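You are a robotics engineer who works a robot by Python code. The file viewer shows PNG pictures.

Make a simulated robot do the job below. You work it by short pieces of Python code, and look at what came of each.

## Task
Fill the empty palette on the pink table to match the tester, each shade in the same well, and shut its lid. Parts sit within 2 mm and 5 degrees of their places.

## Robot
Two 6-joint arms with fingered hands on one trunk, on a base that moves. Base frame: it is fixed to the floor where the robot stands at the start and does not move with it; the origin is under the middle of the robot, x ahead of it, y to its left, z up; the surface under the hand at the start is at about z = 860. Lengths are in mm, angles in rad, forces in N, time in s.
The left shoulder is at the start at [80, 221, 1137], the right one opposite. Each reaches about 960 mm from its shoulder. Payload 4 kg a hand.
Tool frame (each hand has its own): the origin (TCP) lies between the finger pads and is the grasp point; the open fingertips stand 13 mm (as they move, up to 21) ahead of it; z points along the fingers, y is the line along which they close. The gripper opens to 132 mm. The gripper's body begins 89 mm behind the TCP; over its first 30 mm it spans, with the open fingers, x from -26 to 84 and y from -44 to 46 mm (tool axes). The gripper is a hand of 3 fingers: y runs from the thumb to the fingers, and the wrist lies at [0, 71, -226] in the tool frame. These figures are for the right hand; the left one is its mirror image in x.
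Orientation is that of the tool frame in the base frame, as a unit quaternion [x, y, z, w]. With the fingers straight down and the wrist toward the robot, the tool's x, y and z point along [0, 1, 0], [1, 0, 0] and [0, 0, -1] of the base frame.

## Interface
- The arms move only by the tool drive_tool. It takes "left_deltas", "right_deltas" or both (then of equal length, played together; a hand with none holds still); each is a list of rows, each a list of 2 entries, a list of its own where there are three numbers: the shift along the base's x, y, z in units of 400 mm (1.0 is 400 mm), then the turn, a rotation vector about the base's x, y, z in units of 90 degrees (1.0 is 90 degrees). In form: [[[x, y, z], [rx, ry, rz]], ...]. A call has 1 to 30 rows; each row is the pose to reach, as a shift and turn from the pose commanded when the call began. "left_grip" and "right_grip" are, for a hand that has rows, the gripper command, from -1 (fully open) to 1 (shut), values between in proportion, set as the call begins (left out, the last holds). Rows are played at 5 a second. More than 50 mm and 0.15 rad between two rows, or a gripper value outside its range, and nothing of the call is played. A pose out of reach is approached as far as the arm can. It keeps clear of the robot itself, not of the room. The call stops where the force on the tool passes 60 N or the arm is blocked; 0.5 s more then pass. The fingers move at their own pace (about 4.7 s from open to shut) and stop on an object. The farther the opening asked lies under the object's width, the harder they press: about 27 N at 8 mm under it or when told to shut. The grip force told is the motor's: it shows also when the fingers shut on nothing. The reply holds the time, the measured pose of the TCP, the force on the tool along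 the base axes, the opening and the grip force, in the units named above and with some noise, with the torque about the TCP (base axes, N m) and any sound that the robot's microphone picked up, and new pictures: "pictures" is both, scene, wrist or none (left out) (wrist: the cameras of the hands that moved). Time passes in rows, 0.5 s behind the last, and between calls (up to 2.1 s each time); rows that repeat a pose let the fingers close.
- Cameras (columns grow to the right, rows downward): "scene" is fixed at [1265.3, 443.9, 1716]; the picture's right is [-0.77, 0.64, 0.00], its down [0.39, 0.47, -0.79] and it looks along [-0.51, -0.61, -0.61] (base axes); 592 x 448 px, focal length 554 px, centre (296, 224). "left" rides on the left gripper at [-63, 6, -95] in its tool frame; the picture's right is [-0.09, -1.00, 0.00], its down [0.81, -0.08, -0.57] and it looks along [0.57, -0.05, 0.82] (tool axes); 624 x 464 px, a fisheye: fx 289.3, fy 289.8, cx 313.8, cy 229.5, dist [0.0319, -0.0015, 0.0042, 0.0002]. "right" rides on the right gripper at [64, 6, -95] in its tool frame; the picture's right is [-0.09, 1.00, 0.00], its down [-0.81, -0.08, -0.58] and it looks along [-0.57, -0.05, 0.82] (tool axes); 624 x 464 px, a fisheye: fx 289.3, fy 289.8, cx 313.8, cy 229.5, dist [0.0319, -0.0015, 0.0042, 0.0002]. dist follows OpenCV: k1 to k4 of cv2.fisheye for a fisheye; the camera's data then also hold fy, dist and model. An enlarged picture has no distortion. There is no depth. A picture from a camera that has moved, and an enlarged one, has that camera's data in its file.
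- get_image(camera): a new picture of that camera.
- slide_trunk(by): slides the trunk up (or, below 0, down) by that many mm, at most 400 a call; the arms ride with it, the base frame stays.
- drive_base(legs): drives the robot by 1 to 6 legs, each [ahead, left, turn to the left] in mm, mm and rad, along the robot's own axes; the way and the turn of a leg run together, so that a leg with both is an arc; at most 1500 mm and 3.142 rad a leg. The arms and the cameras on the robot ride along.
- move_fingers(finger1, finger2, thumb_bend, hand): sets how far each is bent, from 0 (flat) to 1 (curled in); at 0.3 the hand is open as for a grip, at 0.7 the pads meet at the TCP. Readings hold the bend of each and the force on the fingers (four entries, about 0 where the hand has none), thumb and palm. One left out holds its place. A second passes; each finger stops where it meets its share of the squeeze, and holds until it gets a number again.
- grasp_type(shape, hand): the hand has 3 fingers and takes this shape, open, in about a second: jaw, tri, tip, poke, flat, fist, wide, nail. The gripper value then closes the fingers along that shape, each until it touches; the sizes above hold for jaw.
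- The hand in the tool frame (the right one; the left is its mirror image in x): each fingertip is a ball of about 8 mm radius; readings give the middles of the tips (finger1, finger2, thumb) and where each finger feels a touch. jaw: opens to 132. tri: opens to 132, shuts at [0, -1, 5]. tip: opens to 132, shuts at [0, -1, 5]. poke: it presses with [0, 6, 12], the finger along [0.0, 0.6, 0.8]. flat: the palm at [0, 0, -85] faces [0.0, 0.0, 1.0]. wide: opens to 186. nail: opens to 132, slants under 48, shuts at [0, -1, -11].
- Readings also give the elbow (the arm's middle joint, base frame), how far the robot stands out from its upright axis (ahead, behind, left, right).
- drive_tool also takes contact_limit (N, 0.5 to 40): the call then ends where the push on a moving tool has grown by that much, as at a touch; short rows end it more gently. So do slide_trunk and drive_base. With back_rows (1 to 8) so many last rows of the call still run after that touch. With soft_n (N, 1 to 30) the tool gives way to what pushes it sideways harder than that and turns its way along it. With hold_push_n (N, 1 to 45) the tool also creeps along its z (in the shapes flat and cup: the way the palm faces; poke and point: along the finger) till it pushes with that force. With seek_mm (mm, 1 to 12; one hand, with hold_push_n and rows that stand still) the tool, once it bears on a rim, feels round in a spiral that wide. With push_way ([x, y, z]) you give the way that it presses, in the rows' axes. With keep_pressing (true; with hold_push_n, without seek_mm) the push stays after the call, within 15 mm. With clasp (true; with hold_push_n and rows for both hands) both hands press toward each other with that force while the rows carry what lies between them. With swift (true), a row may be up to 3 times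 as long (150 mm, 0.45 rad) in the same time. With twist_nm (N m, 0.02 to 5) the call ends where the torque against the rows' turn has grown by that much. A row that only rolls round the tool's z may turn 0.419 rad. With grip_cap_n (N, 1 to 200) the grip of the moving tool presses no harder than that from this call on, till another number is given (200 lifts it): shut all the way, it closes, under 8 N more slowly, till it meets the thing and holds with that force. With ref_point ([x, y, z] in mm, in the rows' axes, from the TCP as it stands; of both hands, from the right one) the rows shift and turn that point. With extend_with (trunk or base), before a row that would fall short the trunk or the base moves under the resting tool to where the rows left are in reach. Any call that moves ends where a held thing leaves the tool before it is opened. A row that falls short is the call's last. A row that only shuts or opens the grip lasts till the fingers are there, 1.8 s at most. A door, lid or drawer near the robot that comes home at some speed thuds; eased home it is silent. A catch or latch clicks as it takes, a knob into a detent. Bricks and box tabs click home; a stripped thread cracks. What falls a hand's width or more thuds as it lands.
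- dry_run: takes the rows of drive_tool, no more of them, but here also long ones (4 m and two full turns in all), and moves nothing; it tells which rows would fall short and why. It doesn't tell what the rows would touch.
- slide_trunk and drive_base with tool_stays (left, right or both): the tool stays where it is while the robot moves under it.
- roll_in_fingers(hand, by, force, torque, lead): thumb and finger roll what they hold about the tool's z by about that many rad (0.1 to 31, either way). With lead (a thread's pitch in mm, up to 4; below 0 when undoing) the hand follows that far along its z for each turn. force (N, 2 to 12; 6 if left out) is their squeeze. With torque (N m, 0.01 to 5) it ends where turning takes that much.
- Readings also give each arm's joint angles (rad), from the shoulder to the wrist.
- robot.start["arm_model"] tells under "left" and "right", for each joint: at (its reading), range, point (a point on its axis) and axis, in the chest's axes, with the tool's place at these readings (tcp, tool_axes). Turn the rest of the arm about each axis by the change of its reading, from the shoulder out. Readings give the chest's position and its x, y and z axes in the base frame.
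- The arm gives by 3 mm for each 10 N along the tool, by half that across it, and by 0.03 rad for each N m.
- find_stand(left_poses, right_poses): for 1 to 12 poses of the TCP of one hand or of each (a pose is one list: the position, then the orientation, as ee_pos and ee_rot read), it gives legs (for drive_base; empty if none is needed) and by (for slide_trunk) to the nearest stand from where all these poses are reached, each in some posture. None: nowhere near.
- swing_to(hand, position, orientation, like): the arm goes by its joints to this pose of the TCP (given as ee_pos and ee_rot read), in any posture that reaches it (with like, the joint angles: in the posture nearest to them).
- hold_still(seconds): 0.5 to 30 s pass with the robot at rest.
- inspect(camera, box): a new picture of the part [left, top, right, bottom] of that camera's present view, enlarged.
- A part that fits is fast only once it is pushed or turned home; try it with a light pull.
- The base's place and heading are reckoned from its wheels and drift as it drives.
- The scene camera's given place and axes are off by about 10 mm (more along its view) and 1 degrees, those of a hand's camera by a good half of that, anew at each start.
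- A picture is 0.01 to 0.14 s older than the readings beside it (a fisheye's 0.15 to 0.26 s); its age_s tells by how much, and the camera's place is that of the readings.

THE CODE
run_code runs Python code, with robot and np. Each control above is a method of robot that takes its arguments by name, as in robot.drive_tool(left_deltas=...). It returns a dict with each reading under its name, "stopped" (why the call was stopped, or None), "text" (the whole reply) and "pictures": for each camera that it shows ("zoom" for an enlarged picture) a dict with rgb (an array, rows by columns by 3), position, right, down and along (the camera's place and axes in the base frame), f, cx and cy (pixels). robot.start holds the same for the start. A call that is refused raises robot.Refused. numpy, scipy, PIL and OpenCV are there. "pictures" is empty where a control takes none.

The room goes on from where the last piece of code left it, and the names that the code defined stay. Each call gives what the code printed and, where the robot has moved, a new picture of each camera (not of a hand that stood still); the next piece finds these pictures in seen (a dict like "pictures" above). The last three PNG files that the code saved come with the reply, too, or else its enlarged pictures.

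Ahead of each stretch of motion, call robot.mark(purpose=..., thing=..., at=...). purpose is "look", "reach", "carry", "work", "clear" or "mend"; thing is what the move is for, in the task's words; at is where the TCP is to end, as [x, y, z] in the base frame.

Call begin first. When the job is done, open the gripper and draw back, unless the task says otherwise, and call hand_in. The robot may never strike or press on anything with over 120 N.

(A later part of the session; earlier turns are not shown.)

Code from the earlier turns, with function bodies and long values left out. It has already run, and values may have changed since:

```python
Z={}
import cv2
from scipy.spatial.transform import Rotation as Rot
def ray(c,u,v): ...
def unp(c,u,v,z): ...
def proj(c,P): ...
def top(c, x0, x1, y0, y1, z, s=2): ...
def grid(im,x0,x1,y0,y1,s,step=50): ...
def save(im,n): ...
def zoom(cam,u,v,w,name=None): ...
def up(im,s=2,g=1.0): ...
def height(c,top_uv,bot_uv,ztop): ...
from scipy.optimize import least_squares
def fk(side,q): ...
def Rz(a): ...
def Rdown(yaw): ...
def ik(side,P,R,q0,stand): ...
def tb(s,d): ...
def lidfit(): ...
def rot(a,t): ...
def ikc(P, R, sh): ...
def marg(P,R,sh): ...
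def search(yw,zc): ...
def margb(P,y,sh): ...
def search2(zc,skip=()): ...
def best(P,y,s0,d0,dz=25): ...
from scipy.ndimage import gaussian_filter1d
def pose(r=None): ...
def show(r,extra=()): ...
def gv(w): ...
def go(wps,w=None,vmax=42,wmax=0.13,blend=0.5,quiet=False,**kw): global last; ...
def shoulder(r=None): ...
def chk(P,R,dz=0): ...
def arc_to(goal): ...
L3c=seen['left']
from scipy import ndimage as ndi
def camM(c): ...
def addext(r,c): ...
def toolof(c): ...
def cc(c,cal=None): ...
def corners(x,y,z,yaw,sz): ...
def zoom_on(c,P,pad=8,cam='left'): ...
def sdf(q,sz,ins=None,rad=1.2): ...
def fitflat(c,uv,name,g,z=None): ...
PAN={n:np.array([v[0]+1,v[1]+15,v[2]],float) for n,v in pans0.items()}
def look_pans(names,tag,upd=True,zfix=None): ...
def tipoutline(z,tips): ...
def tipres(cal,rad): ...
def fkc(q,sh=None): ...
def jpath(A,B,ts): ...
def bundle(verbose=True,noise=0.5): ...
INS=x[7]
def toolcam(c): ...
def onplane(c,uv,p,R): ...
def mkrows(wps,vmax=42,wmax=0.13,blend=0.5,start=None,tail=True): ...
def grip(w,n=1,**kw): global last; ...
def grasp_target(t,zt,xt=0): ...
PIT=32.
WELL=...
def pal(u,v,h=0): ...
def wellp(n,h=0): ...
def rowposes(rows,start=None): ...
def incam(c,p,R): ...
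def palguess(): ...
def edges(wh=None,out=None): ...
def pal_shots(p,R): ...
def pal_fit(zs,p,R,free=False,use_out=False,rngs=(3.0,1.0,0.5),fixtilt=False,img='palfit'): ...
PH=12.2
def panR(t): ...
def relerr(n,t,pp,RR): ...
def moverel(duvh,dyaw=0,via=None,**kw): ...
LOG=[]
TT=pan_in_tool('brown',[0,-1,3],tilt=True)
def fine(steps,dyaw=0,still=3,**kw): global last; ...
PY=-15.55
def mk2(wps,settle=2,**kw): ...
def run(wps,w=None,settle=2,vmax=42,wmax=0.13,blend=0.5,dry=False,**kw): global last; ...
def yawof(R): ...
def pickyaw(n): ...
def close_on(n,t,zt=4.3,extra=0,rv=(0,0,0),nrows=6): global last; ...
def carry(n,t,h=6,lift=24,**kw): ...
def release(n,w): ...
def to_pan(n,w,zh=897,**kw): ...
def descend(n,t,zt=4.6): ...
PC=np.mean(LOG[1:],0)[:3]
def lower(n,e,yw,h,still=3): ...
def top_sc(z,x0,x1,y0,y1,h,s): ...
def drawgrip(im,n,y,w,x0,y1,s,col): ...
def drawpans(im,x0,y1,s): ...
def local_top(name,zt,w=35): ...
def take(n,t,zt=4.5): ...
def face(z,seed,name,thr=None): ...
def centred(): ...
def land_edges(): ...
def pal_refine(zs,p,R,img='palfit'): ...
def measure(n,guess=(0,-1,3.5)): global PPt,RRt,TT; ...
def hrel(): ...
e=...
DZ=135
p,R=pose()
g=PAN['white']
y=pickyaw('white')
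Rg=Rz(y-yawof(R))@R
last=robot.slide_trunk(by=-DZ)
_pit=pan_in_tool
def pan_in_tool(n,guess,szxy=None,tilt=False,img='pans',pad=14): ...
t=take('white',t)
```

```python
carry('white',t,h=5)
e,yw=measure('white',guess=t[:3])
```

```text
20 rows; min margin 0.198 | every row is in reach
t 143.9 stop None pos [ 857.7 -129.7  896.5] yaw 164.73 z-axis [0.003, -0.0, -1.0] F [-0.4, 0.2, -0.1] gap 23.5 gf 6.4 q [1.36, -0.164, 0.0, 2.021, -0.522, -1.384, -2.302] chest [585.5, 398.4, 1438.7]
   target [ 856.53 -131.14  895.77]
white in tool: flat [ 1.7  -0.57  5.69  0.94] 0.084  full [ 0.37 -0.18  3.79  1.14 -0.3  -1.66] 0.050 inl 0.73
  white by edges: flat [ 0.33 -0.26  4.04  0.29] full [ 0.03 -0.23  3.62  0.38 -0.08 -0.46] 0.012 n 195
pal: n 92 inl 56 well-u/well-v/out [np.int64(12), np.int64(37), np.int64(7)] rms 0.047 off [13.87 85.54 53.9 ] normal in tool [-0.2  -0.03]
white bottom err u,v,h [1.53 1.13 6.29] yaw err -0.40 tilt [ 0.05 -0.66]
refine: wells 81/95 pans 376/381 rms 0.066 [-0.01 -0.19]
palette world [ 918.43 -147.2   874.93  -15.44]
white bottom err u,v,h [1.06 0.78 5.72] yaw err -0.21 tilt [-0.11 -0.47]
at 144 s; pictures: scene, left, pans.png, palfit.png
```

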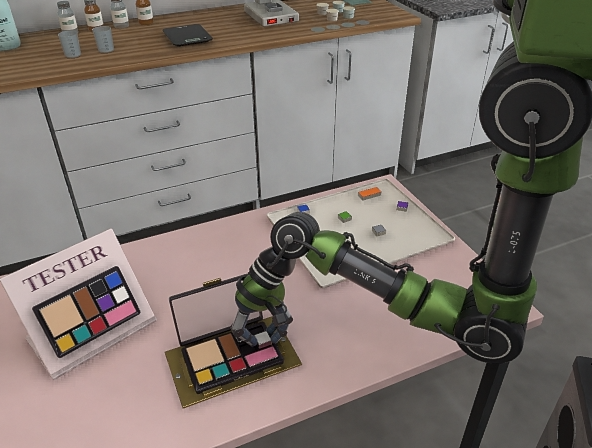

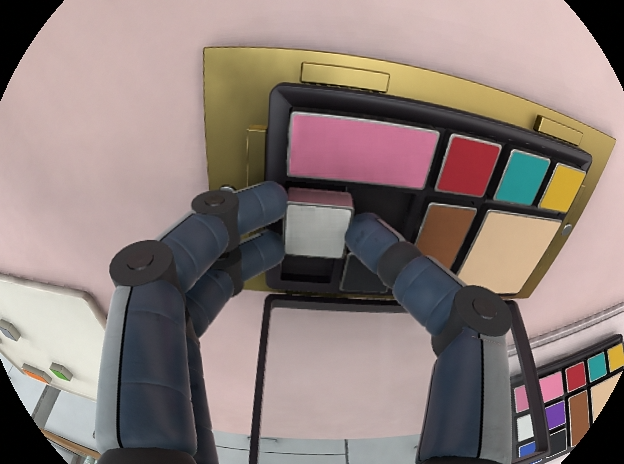

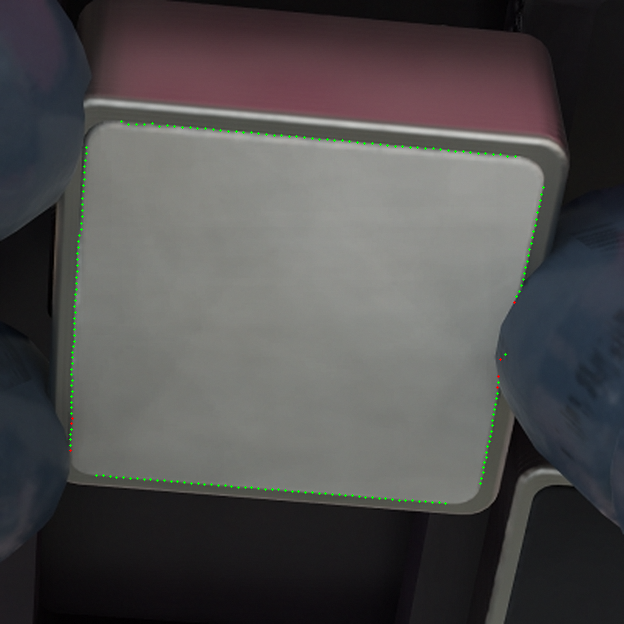

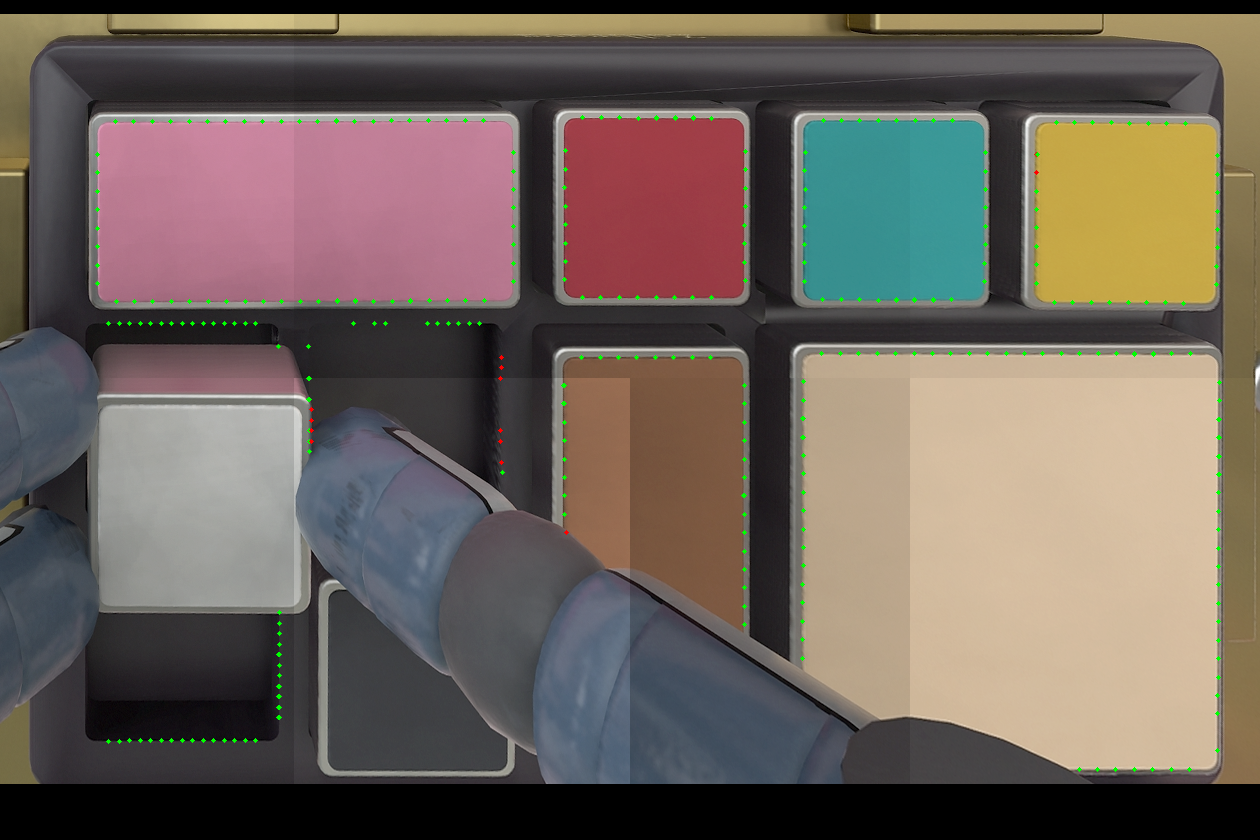

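```python
def pal_coarse(zs,p,R):
    E=land_edges(); o=toolcam(L3c)['position']; ob=[]; s=np.arange(-3.2,3.21,0.05)
    for z in zs:
        c=incam(toolcam(z),p,R); Q=E[:,None,:2]+E[:,None,2:4]*s[None,:,None]; uv=proj(c,np.concatenate([Q,np.full(Q.shape[:-1]+(1,),5.53)],-1))-.5
        col=np.stack([ndi.map_coordinates(z['rgb'][...,j].astype(float),[uv[...,1],uv[...,0]],order=1,cval=np.nan) for j in range(3)],-1)
        for i in range(len(E)):
            if np.isnan(col[i]).any(): continue
            ch=col[i]-col[i].mean(1,keepdims=True); rc=ch[:5].mean(0); nr=np.linalg.norm(rc)
            if nr<30 or np.linalg.norm(ch[-1])>0.4*nr: continue
            j=np.argmax(np.linalg.norm(ch-rc,axis=1)/nr>0.42); ob.append((*(R@(np.r_[Q[i,j],5.53]-c['position'])),*E[i,:4]))
    ob=np.array(ob)
    def f(x):
        R2=R@Rz(x[3]); d=ob[:,:3]@R2; oo=(o-p-x[:3])@R2; q=oo[:2]-d[:,:2]*((oo[2]-5.53)/d[:,2:3]); return ((q-ob[:,3:5])*ob[:,5:7]).sum(1)
    x=least_squares(f,np.zeros(4),loss='cauchy',f_scale=1.5).x; x=least_squares(f,x,loss='cauchy',f_scale=.3).x
    return p+x[:3],R@Rz(x[3])
def measure(n,guess=(0,-1,3.5)):
    global PPt,RRt,TT
    TT=pan_in_tool(n,list(guess),tilt=True)
    a,b=palguess(); zs=pal_shots(a,b); PPt,RRt=pal_refine(zs,*pal_coarse(zs,a,b))
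    p,R=pose(); Rw=R@RRt; LOG.append(np.r_[p+R@PPt,np.degrees(np.arctan2(Rw[1,0],Rw[0,0]))]); print('palette world',LOG[-1])
    return relerr(n,TT,PPt,RRt)
VB=0.0
e,yw=lower('white',e,0,0.7)
if centred(): e,yw=release('white',36)
```

```text
t 145.0 stop None pos [ 855.8 -130.5  893. ] yaw 164.63 z-axis [0.004, -0.002, -1.0] F [0.6, -0.8, 1.1] gap 23.5 gf 6.1 q [1.356, -0.166, 0.0, 2.011, -0.525, -1.374, -2.292] chest [585.5, 398.4, 1438.7]
    left_mean force [0.01, 0.01, -0.17]
    left_touch [[-10.8, 12.8, 5.1], [12.2, 14.1, 4.6], [0.3, -12.3, 4.3]]
    left_finger forces [2.5, 2.6, 0.0, 0.0, 5.2, 0.0]
   moved(meas) [-1.62 -1.28 -3.5 ] asked [-1.26 -0.78 -5.02]
white in tool: flat [ 1.43 -0.14  5.37  1.04] 0.089  full [ 0.27 -0.17  3.68  1.1  -0.28 -1.58] 0.046 inl 0.76
  white by edges: flat [ 0.44 -0.25  4.24  0.25] full [ 0.11 -0.21  3.77  0.38 -0.11 -0.5 ] 0.013 n 193
refine: wells 89/104 pans 349/354 rms 0.063 [ 0.04 -0.3 ]
palette world [ 917.52 -147.62  875.39  -15.53]
white bottom err u,v,h [ 0.21 -0.06  1.59] yaw err -0.21 tilt [-0.2  -0.46]
t 146.4 stop None pos [ 855.8 -130.5  893.1] yaw 164.63 z-axis [0.004, -0.002, -1.0] F [-0.1, 0.3, 0.6] gap 34.7 gf 0.1 q [1.356, -0.166, 0.0, 2.011, -0.525, -1.375, -2.292] chest [585.5, 398.5, 1438.7]
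    left_fingertips [[-12.2, 26.3, 5.1], [11.6, 25.6, 4.5], [0.0, -26.8, 4.0]]
    left_finger forces [0.0, 0.0, 0.1, 0.0, 0.1, 0.0]
[]
white in tool: flat [-0.05  0.48 11.61  0.39] 0.049  full [-0.04  0.46 11.64  0.75 -0.96  0.3 ] 0.032 inl 0.88
  white by edges: flat [ 0.07  0.44 11.74  0.1 ] full [ 0.17  0.42 11.91  0.29 -0.46  0.35] 0.011 n 212
refine: wells 111/139 pans 346/350 rms 0.065 [ 0.09 -0.32]
palette world [ 917.44 -147.58  875.45  -15.55]
white bottom err u,v,h [-0.36 -0.34 -6.55] yaw err -0.10 tilt [0.14 0.44]
at 146 s; pictures: scene, left, pans.png, palfit.png
```

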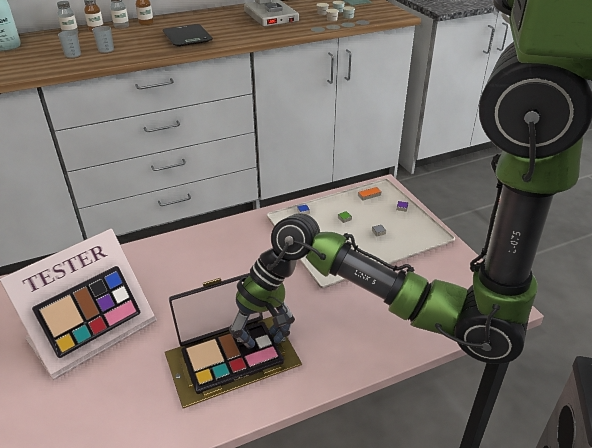

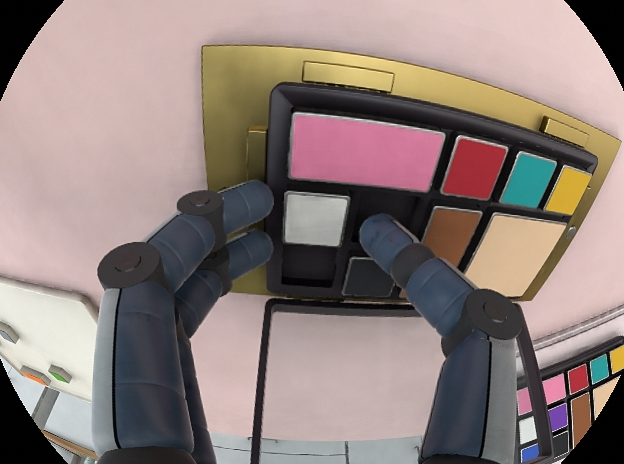

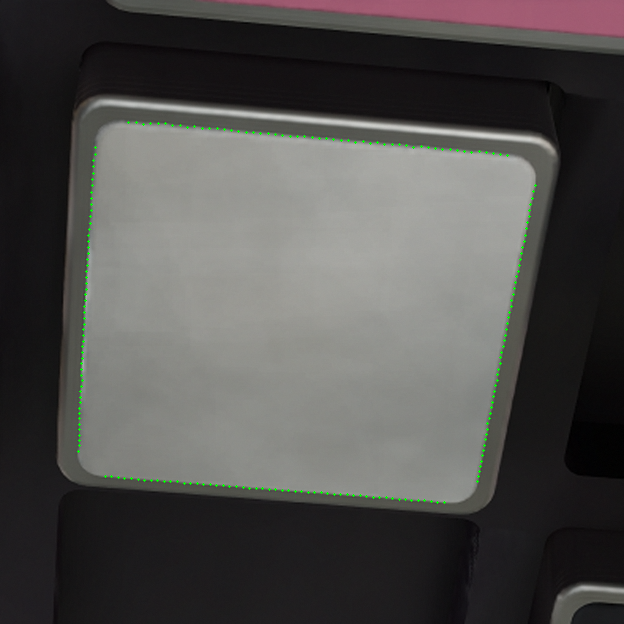

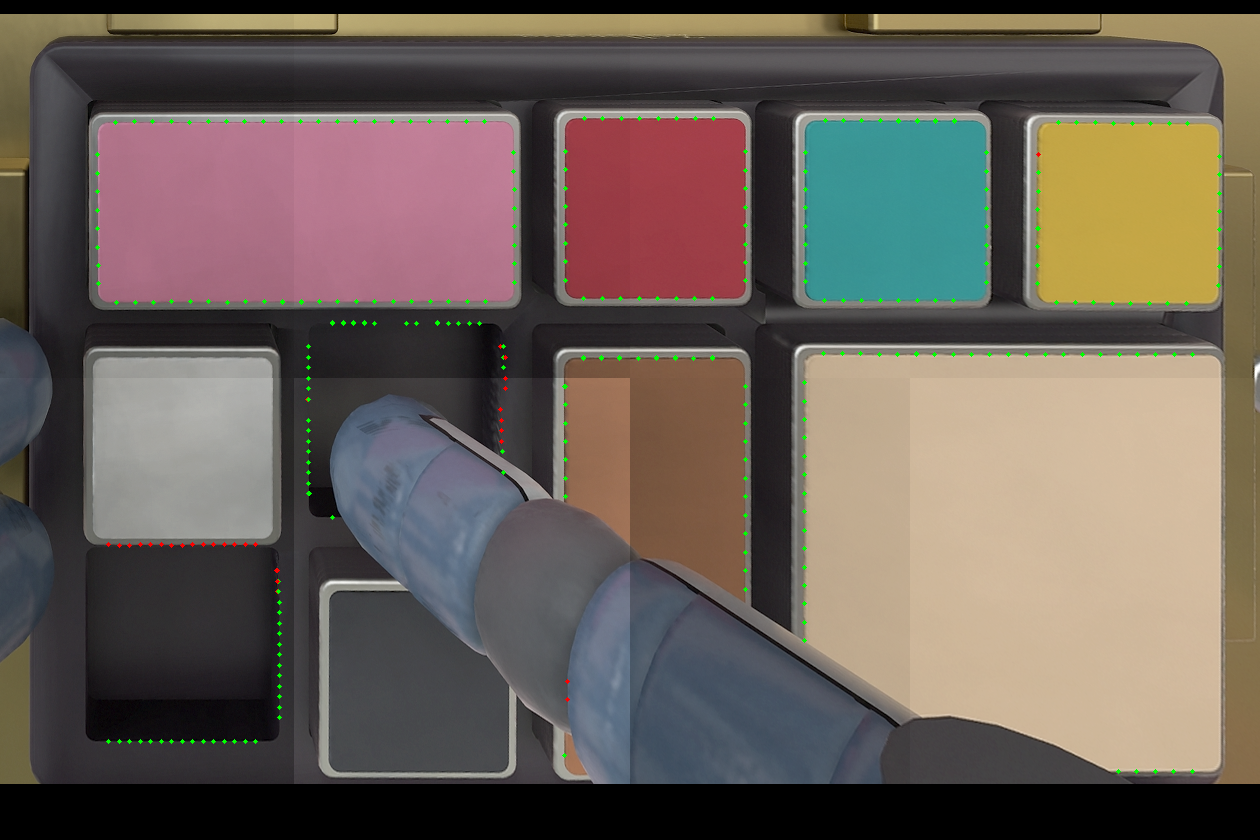

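```python
VB=-0.25; UB=-0.1
to_pan('purple',None)
t=pan_in_tool('purple',[0,0,22]); local_top('a',t[2]+6)
```

```text
20 rows; min margin 0.286 | every row is in reach
t 150.5 stop None pos [ 301.  -261.7  895.4] yaw 123.97 z-axis [0.002, -0.001, -1.0] F [0.7, 0.3, -0.7] gap 34.8 gf 0.0 q [0.117, 0.457, 0.0, 1.234, -0.689, -1.552, -1.777] chest [584.6, 398.0, 1437.5]
   target [ 301.11 -262.92  897.  ]
purple in tool: flat [ 0.04 -0.57 19.31  0.05] 0.033  full [ 0.17 -0.59 19.53  0.24 -0.52  0.43] 0.011 inl 1.00
at 151 s; pictures: scene, left, pans.png, a.png
```

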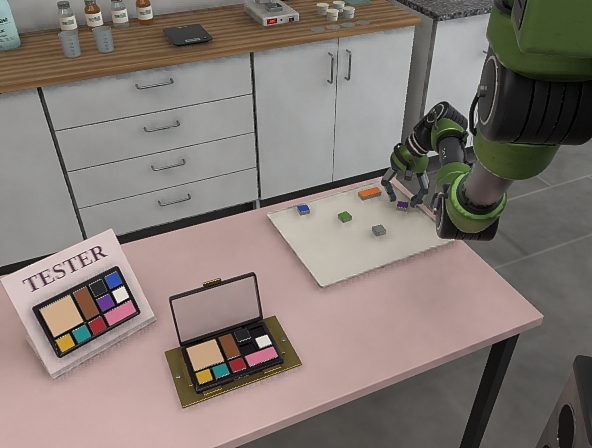

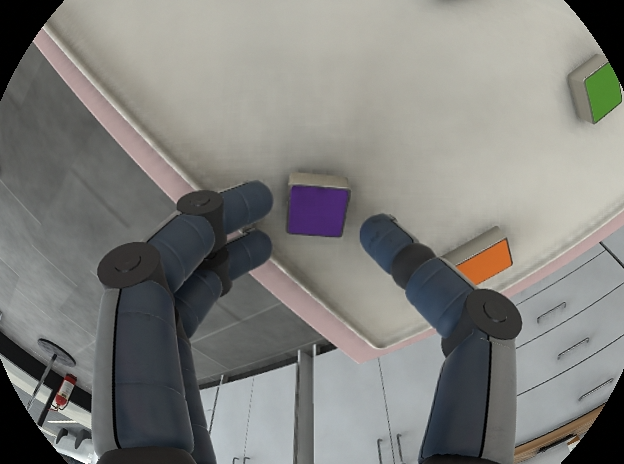

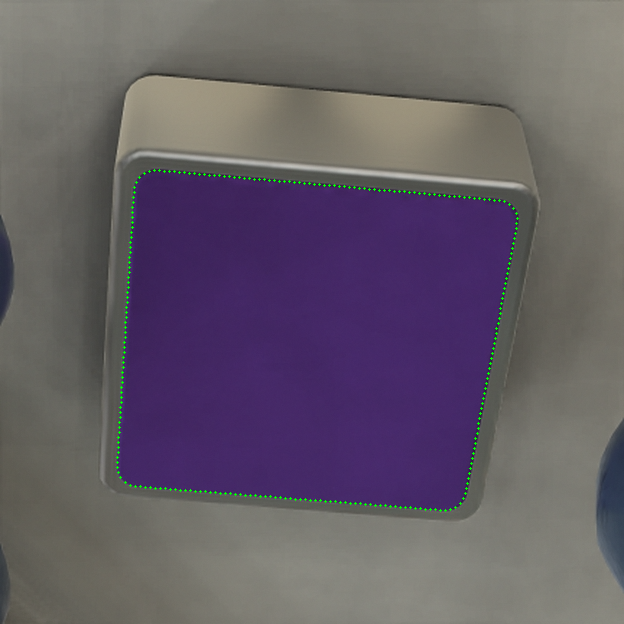

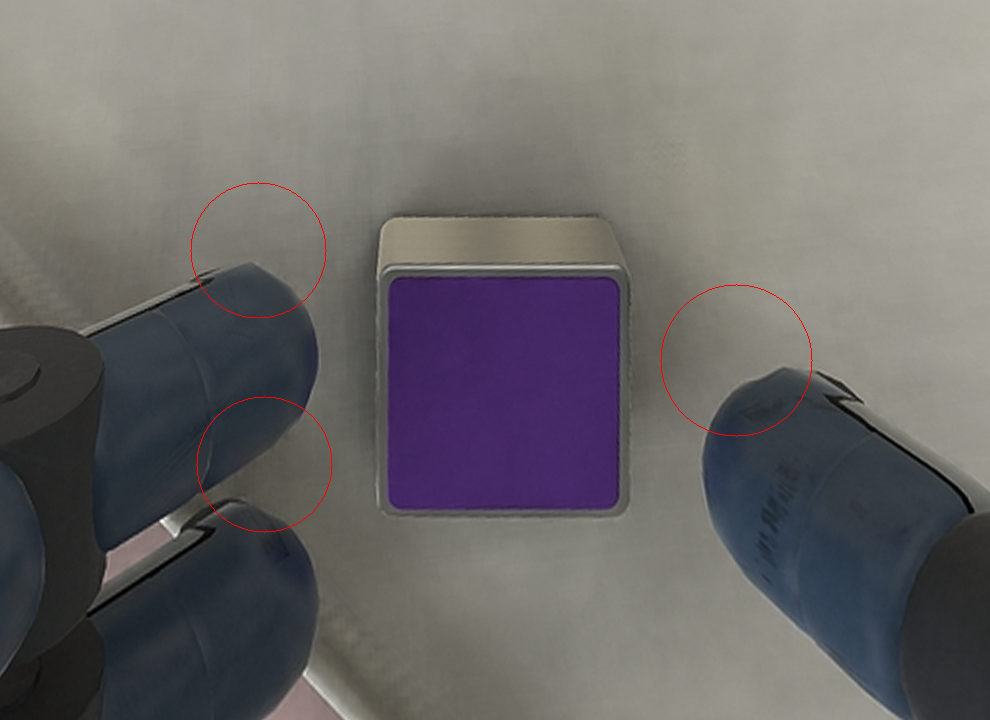

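```python
t=take('purple',t)
assert min(last['left_finger forces'][:2])>1.5 and abs(t[0])<1.5 and abs(t[3])<3 and t[2]<5.8
carry('purple',t,h=7.5)
e,yw=measure('purple',guess=t[:3])
assert np.abs(e[:2]).max()<4 and 4<e[2]<11
e,yw=lower('purple',e,yw if abs(yw)>0.8 else 0,hrel()-0.3)
if centred(): e,yw=release('purple',36)
```

```text
6 rows; min margin 0.472 | every row is in reach
t 151.8 stop None pos [ 299.1 -262.8  881.1] yaw 123.97 z-axis [0.001, -0.004, -1.0] F [-1.2, 0.7, 0.1] gap 34.8 gf 0.0 q [0.117, 0.463, 0.0, 1.185, -0.691, -1.517, -1.747] chest [584.5, 398.0, 1437.5]
   target [ 300.89 -261.61  881.19]
purple in tool: flat [-1.68 -0.41  5.54  0.06] 0.046  full [-1.47 -0.45  5.85  0.29 -0.49  0.57] 0.012 inl 1.00
shift [ 1.12  1.34 -1.04]
t 153.1 stop None pos [ 300.7 -260.9  879.3] yaw 123.97 z-axis [0.002, -0.001, -1.0] F [-1.0, 1.0, -0.7] gap 22.5 gf 6.4 q [0.115, 0.456, 0.0, 1.192, -0.691, -1.518, -1.747] chest [584.5, 397.9, 1437.5]
    left_mean force [-0.14, 0.14, 0.35]
    left_touch [[-10.4, 13.5, 5.9], [11.7, 14.5, 5.1], [0.4, -12.6, 4.3]]
    left_fingertips [[-12.4, 20.3, 4.6], [11.5, 20.2, 4.8], [0.3, -20.1, 4.1]]
    left_finger forces [3.4, 3.2, 0.1, 0.0, 6.5, 0.0]
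purple in tool: flat [-0.31 -0.    3.95  0.07] 0.048  full [ 0.22 -0.04  4.72 -0.29  0.64  0.89] 0.019 inl 0.92
22 rows; min margin 0.275 | every row is in reach
t 157.6 stop None pos [ 889.2 -139.6  898.6] yaw 164.31 z-axis [0.001, -0.002, -1.0] F [-0.5, -0.1, 0.1] gap 22.6 gf 6.2 q [1.435, -0.103, 0.0, 1.969, -0.482, -1.354, -2.377] chest [585.0, 398.4, 1437.8]
   target [ 886.77 -139.49  899.21]
purple in tool: flat [-0.33 -0.02  4.04 -0.  ] 0.052  full [-0.01 -0.05  4.51 -0.05  0.17  0.67] 0.023 inl 0.92
refine: wells 30/38 pans 363/363 rms 0.052 [-0.05 -0.15]
palette world [ 918.94 -148.35  875.01  -15.4 ]
purple bottom err u,v,h [1.12 0.37 6.84] yaw err -0.24 tilt [-0.32  0.62]
t 158.7 stop None pos [ 886.2 -140.   897.8] yaw 164.31 z-axis [0.003, -0.0, -1.0] F [-0.5, 0.2, 0.2] gap 22.6 gf 5.7 q [1.429, -0.106, 0.0, 1.969, -0.485, -1.353, -2.37] chest [585.0, 398.5, 1437.8]
    left_mean force [0.11, 0.11, -0.34]
    left_touch [[-11.0, 13.9, 5.2], [12.5, 14.3, 5.3], [-0.4, -13.5, 4.2]]
    left_finger forces [3.4, 3.1, 0.0, 0.0, 6.5, 0.0]
   moved(meas) [-2.78 -1.19 -0.8 ] asked [-1.22 -0.62 -2.21]
purple in tool: flat [-0.32 -0.03  4.07 -0.01] 0.051  full [ 0.01 -0.06  4.54 -0.06  0.2   0.67] 0.022 inl 0.92
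refine: wells 33/41 pans 362/362 rms 0.054 [-0.06 -0.23]
palette world [ 917.56 -148.49  875.94  -15.41]
purple bottom err u,v,h [-0.35 -0.3   5.08] yaw err -0.22 tilt [-0.42  0.61]
t 160.1 stop None pos [ 886.4 -140.1  898.1] yaw 164.31 z-axis [0.003, -0.0, -1.0] F [0.5, 0.2, -0.1] gap 34.1 gf 0.1 q [1.429, -0.106, 0.0, 1.969, -0.483, -1.353, -2.37] chest [585.0, 398.5, 1437.8]
    left_fingertips [[-11.8, 26.2, 6.0], [11.6, 26.2, 4.6], [0.4, -26.5, 5.2]]
    left_finger forces [0.0, 0.0, 0.0, 0.0, 0.0, 0.1]
[]
purple in tool: flat [ 0.19 -0.01 16.98 -1.  ] 0.028  full [ 0.28 -0.02 17.14 -0.86 -0.38  0.31] 0.014 inl 1.00
refine: wells 21/31 pans 372/373 rms 0.054 [-0.04 -0.18]
palette world [ 917.54 -148.41  875.71  -15.41]
purple bottom err u,v,h [-0.2  -0.59 -6.96] yaw err 0.57 tilt [0.19 0.27]
at 160 s; pictures: scene, left, pans.png, palfit.png
```

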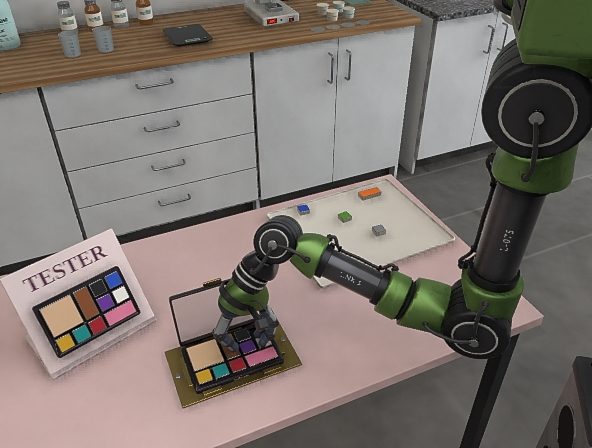

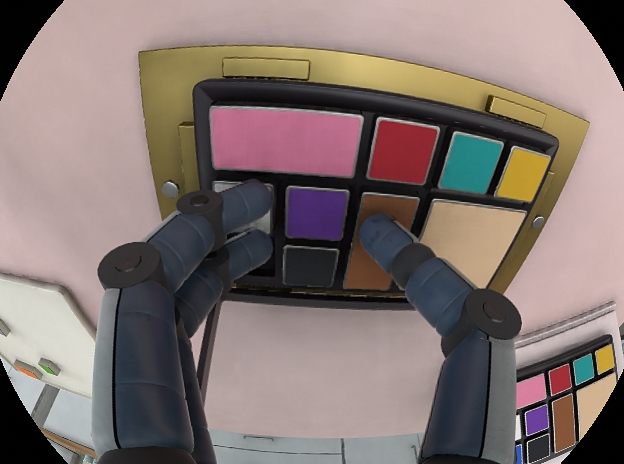

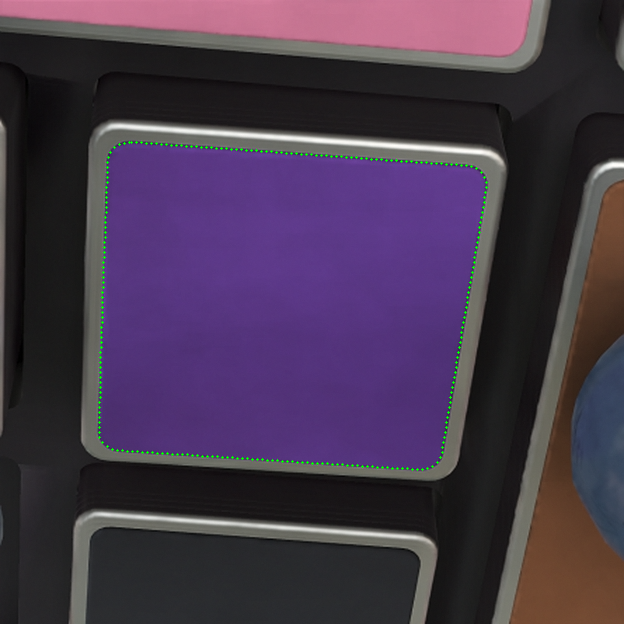

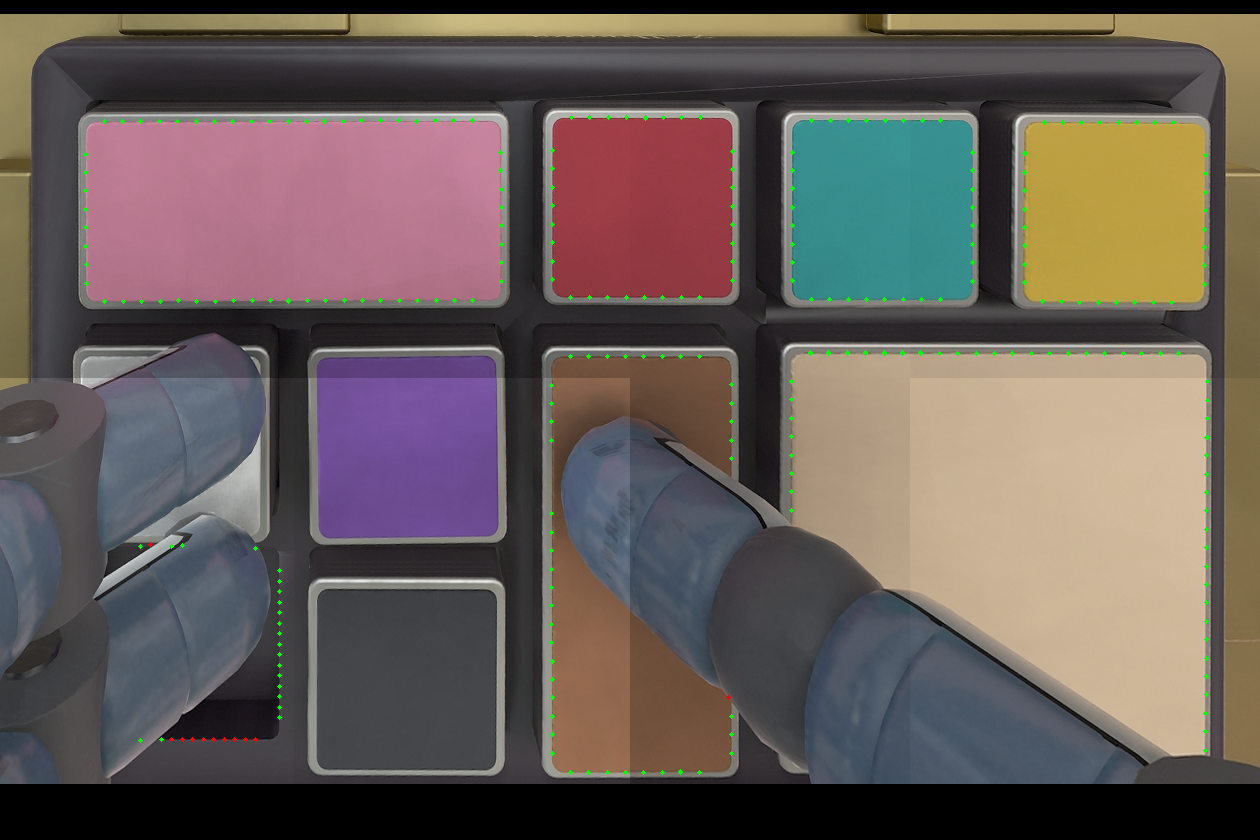

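```python
p,R=pose(); g=PAN['blue']; y=pickyaw('blue'); Rg=Rz(y-yawof(R))@R; en=np.array([g[0]-1,g[1],898])
robot.mark(purpose='reach',thing='blue pan',at=[round(g[0]),round(g[1]),879])
run([(np.r_[p[:2],PC[2]+36],R),(pal(-165,0,45),R),(en+[20,22,14],Rg),(en,Rg)],vmax=[18,42,44,24],settle=3)
t=pan_in_tool('blue',[0,0,22]); local_top('a',t[2]+6)
```

```text
18 rows; min margin 0.242 | every row is in reach
t 163.8 stop None pos [ 508.6 -417.8  898.4] yaw 159.22 z-axis [0.001, -0.004, -1.0] F [0.4, 0.2, 0.3] gap 34.1 gf 0.1 q [0.565, 0.667, 0.0, 0.89, -0.7, -1.552, -1.56] chest [585.2, 395.0, 1438.4]
   target [ 508.38 -417.1   898.  ]
blue in tool: flat [-0.25  2.5  21.57 -0.21] 0.017  full [-0.23  2.49 21.61 -0.07 -0.43  0.13] 0.012 inl 1.00
at 164 s; pictures: scene, left, pans.png, a.png
```

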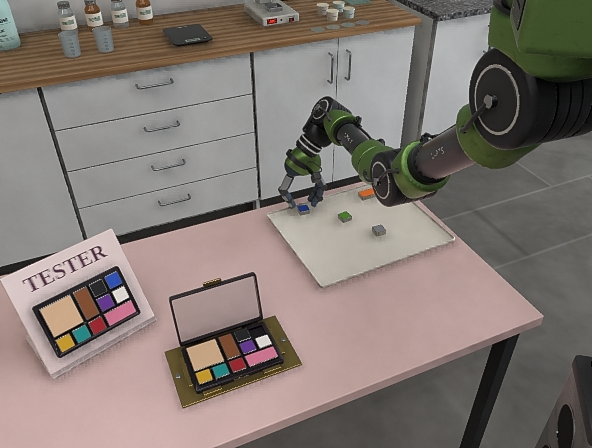

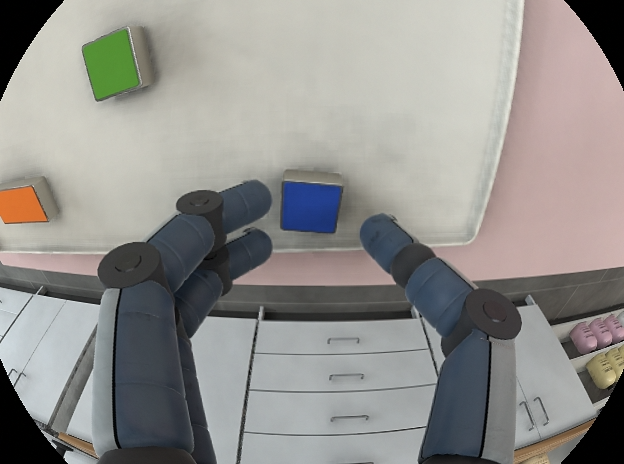

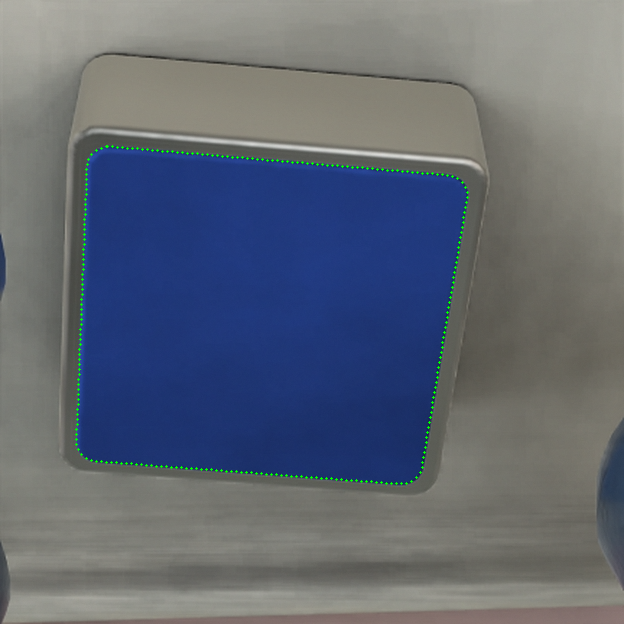

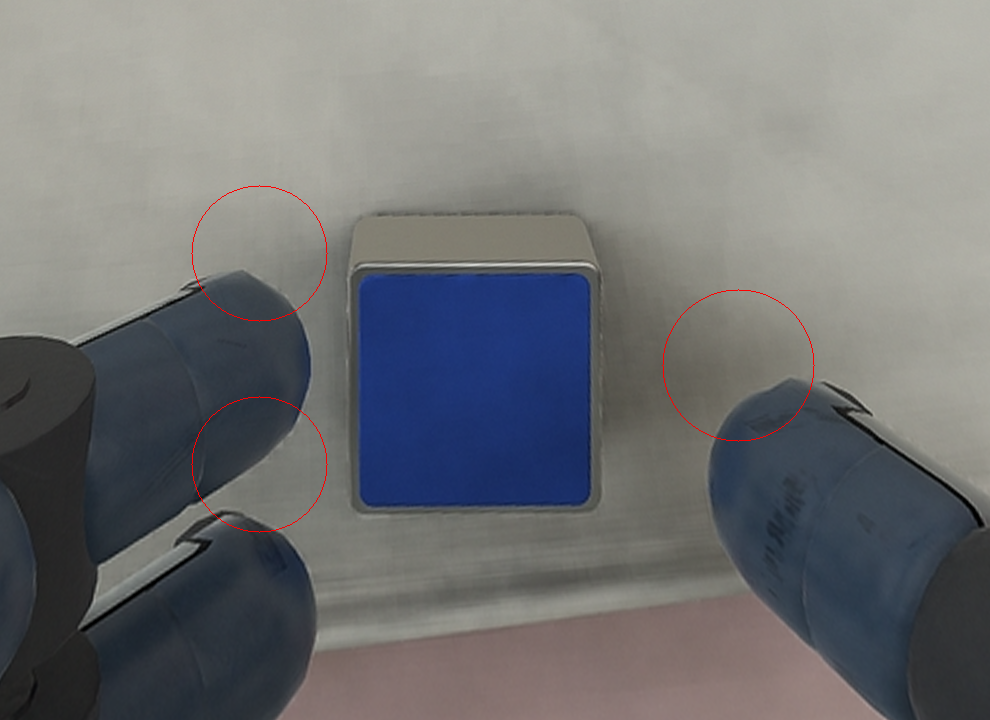

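```python
def carry(n,t,h=6,lift=24,au=-130,**kw):
    p,R=pose(); Rg=Rz(PY+180+t[3]-yawof(R))@R
    e=wellp(n,h)-Rdown(PY+180)@(t[:3]+[0,0,PH]); v=WELL[n][1]*PIT
    a=pal(au,max(v,0)-5,45); m=e.copy(); m[2]=PC[2]+34; m-=Rz(PY)@[6,-3 if v<0 else 0,0]
    robot.mark(purpose='carry',thing=n+' pan',at=(e-[0,0,h]).round().tolist())
    run([(p+[0,0,lift],R),(a,Rg),(m,Rg),(e,Rg)],vmax=[14,44,38,9],settle=3,**kw)
t=take('blue',t)
assert min(last['left_finger forces'][:2])>1.5 and abs(t[0])<1.5 and abs(t[3])<3 and t[2]<5.8
carry('blue',t,h=7.5,au=-165)
e,yw=measure('blue',guess=t[:3])
assert np.abs(e[:2]).max()<4 and 4<e[2]<11
e,yw=lower('blue',e,yw if abs(yw)>0.8 else 0,hrel()-0.4)
if centred(): e,yw=release('blue',36)
```

```text
7 rows; min margin 0.213 | every row is in reach
t 166.0 stop None pos [ 507.2 -416.8  878.6] yaw 159.64 z-axis [-0.0, -0.003, -1.0] F [0.6, -0.5, -0.1] gap 34.1 gf 0.0 q [0.56, 0.679, 0.0, 0.819, -0.7, -1.517, -1.513] chest [585.1, 394.9, 1438.4]
   target [ 505.7  -416.43  881.93]
blue in tool: flat [-0.62 -0.41  4.35  0.24] 0.035  full [-0.48 -0.43  4.55  0.4  -0.31  0.38] 0.016 inl 1.00
shift [-0.24  0.75  0.15]
t 167.9 stop None pos [ 506.  -415.8  879.6] yaw 159.64 z-axis [-0.0, -0.003, -1.0] F [-0.9, 0.0, 0.6] gap 22.9 gf 5.5 q [0.559, 0.675, 0.0, 0.829, -0.7, -1.522, -1.517] chest [585.1, 394.9, 1438.4]
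    left_mean force [-0.06, -0.04, -0.14]
    left_touch [[-11.4, 14.7, 4.9], [11.6, 13.7, 5.1], [0.3, -13.1, 3.7]]
    left_fingertips [[-12.4, 20.0, 6.5], [11.8, 20.2, 5.6], [0.1, -19.9, 4.6]]
    left_finger forces [3.5, 3.5, 0.1, 0.0, 6.8, 0.1]
blue in tool: flat [0.07 0.16 3.85 0.94] 0.052  full [0.67 0.16 4.72 0.39 0.95 0.96] 0.025 inl 0.89
19 rows; min margin 0.232 | every row is in reach
t 172.3 stop None pos [ 847.  -160.   899.8] yaw 164.63 z-axis [0.001, -0.002, -1.0] F [0.2, -0.1, 0.6] gap 23.1 gf 5.8 q [1.297, -0.098, 0.0, 1.97, -0.546, -1.429, -2.257] chest [585.8, 399.0, 1438.9]
   target [ 847.69 -161.36  899.22]
blue in tool: flat [0.02 0.16 3.75 0.96] 0.051  full [0.62 0.16 4.63 0.4  0.94 0.96] 0.025 inl 0.90
refine: wells 15/19 pans 443/446 rms 0.069 [-0.14 -0.2 ]
palette world [ 916.81 -147.39  873.36  -15.64]
blue bottom err u,v,h [0.23 0.15 9.39] yaw err -0.12 tilt [-1.13  0.82]
t 173.4 stop None pos [ 847.5 -161.4  895.7] yaw 164.63 z-axis [0.001, -0.002, -1.0] F [0.2, 0.3, -0.3] gap 24.0 gf 5.8 q [1.295, -0.096, 0.0, 1.953, -0.55, -1.417, -2.246] chest [585.8, 399.1, 1438.9]
    left_mean force [0.05, 0.01, 0.15]
    left_touch [[-10.6, 13.5, 4.7], [12.5, 13.9, 4.1], [0.7, -13.7, 4.5]]
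    left_finger forces [3.8, 2.9, 0.0, 0.1, 7.0, 0.0]
   moved(meas) [ 0.86 -1.21 -4.1 ] asked [-0.33 -0.4  -4.97]
blue in tool: flat [ 1.03 -0.37  4.93  0.35] 0.024  full [ 0.64 -0.34  4.37  0.59 -0.31 -0.52] 0.025 inl 0.90
refine: wells 18/18 pans 433/443 rms 0.070 [-0.14 -0.17]
palette world [ 917.75 -147.57  874.96  -15.64]
blue bottom err u,v,h [ 0.38 -0.82  3.96] yaw err -0.31 tilt [ 0.14 -0.66]
t 174.8 stop None pos [ 847.5 -161.4  895.6] yaw 164.63 z-axis [0.001, -0.002, -1.0] F [0.1, 0.6, 0.1] gap 36.8 gf 0.1 q [1.295, -0.098, 0.0, 1.953, -0.548, -1.417, -2.246] chest [585.8, 399.0, 1438.9]
    left_fingertips [[-11.2, 25.6, 5.2], [11.7, 25.5, 4.9], [0.5, -28.5, 3.6]]
    left_finger forces [0.0, 0.1, 0.0, 0.0, 0.4, 0.0]
[]
blue in tool: flat [-0.06 -0.21 15.02  0.38] 0.031  full [ 0.04 -0.23 15.19  0.51 -0.33  0.34] 0.013 inl 1.00
refine: wells 0/0 pans 432/435 rms 0.071 [-0.13 -0.19]
palette world [ 917.79 -147.59  874.9   -15.64]
blue bottom err u,v,h [ 0.24 -0.38 -6.92] yaw err -0.24 tilt [0.14 0.21]
at 175 s; pictures: scene, left, pans.png, palfit.png
```

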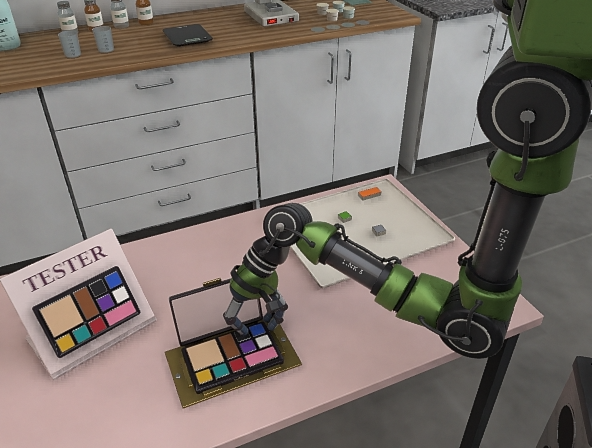

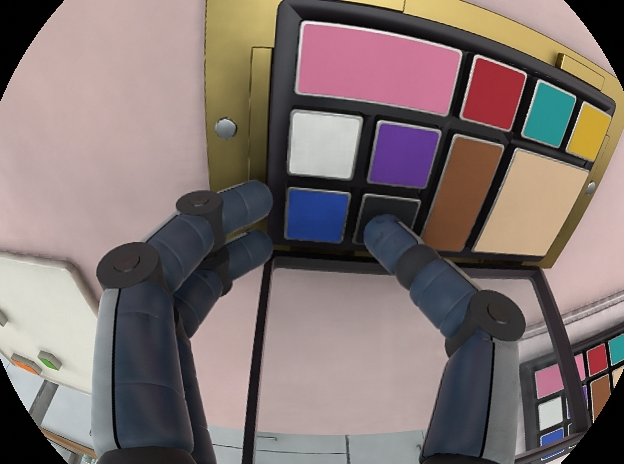

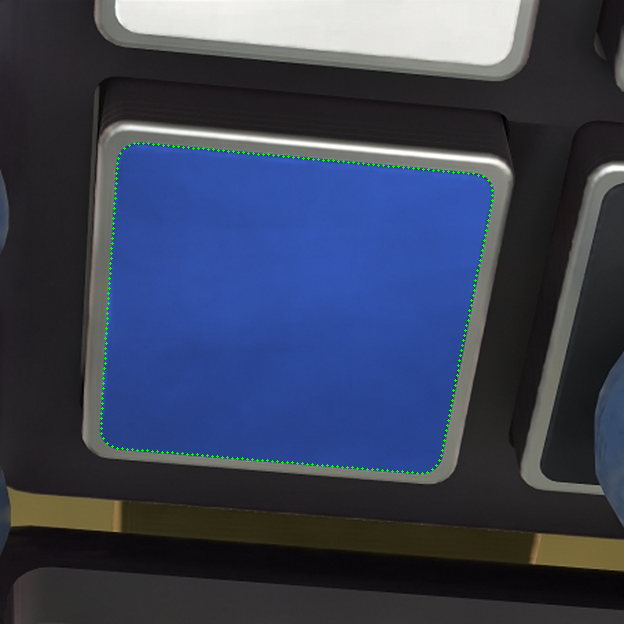

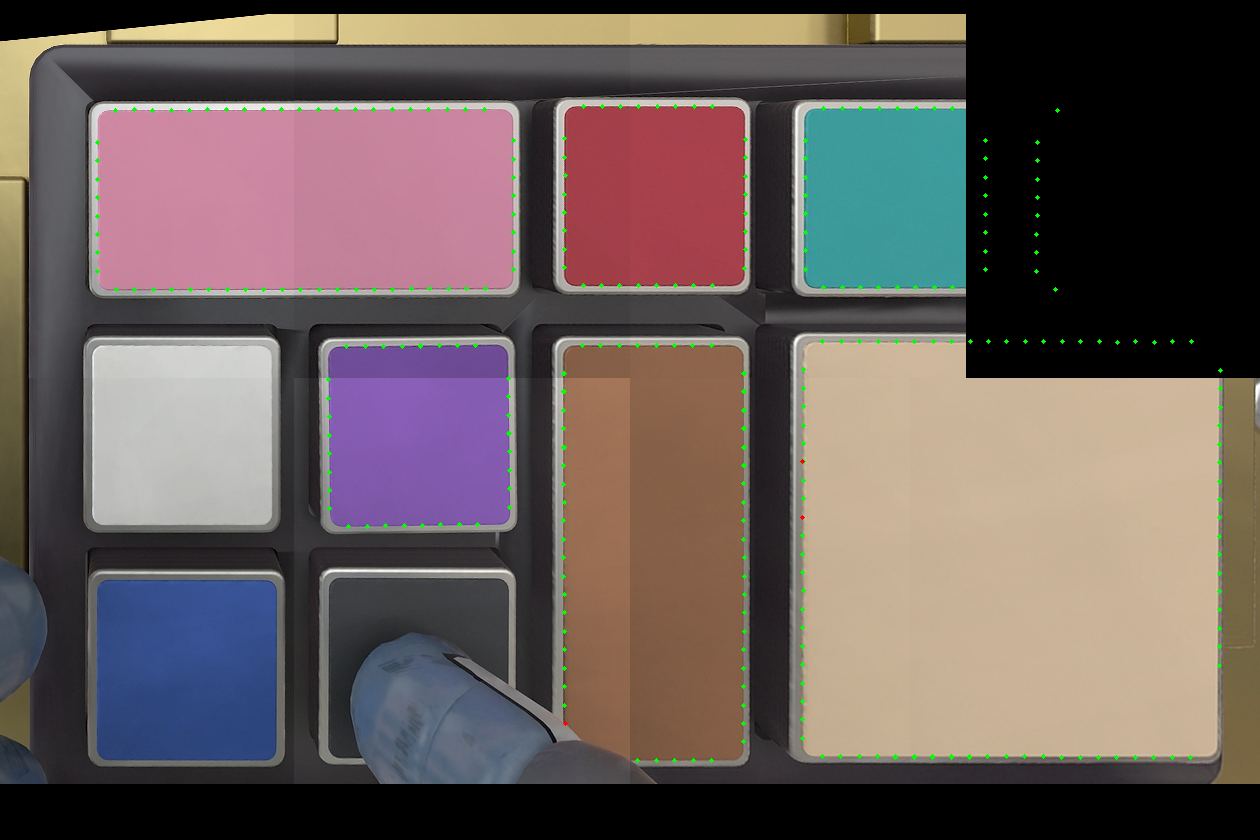

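```python
# side view taken during the drive: palette pose from well corners, then the lid's side face
zl=Z['lidside']; uvs=np.array([[700,307],[893,316],[578,468],[810,640],[482,592],[797,838],[845,408]])/1.6
W3=np.array([[-50.13,-45.87,0],[-50.13,-18.13,0],[13.87,-45.87,0],[13.87,13.87,0],[77.87,-45.87,0],[77.87,45.87,0],[-50.13,-13.87,0]])
def f(x): return (proj(incam(cc(zl),x[:3],Rot.from_rotvec(x[3:]).as_matrix()@Rz(PY)),W3)-uvs).ravel()
s=least_squares(lambda x:np.r_[f(x),x[3:]*150],np.r_[PC,0,0,0]); print(s.x,f(s.x))
cl=incam(cc(zl),s.x[:3],Rot.from_rotvec(s.x[3:]).as_matrix()@Rz(PY))
side=incam(cl,np.array([-85.9,0,0]),np.array([[0,0,1],[1,0,0],[0,1,0.]]))
save(grid(up(top(side,-125,-25,-20,120,0,7),1,0.6),-125,-25,-20,120,7,10),'a')
side=incam(cl,np.array([-17,0,0]),np.array([[0,0,1],[1,0,0],[0,1,0.]]))
save(grid(up(top(side,-125,-75,80,120,0,14),1,0.6),-125,-75,80,120,14,5),'c')
z1=robot.inspect(camera='scene',box=[10,250,160,364])['pictures']['zoom']; z2=robot.inspect(camera='scene',box=[160,285,310,399])['pictures']['zoom']
save(np.hstack([z1['rgb'],z2['rgb']]),'b')
```

```text
[ 905.39 -140.9   877.4    -0.04   -0.03   -0.01] [ 10.44 -14.08 -30.04  35.23   1.53  -6.39   7.37  -4.78  -4.92   0.63   3.87   1.96  12.53 -13.66]
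at 175 s; pictures: a.png, c.png, b.png
```

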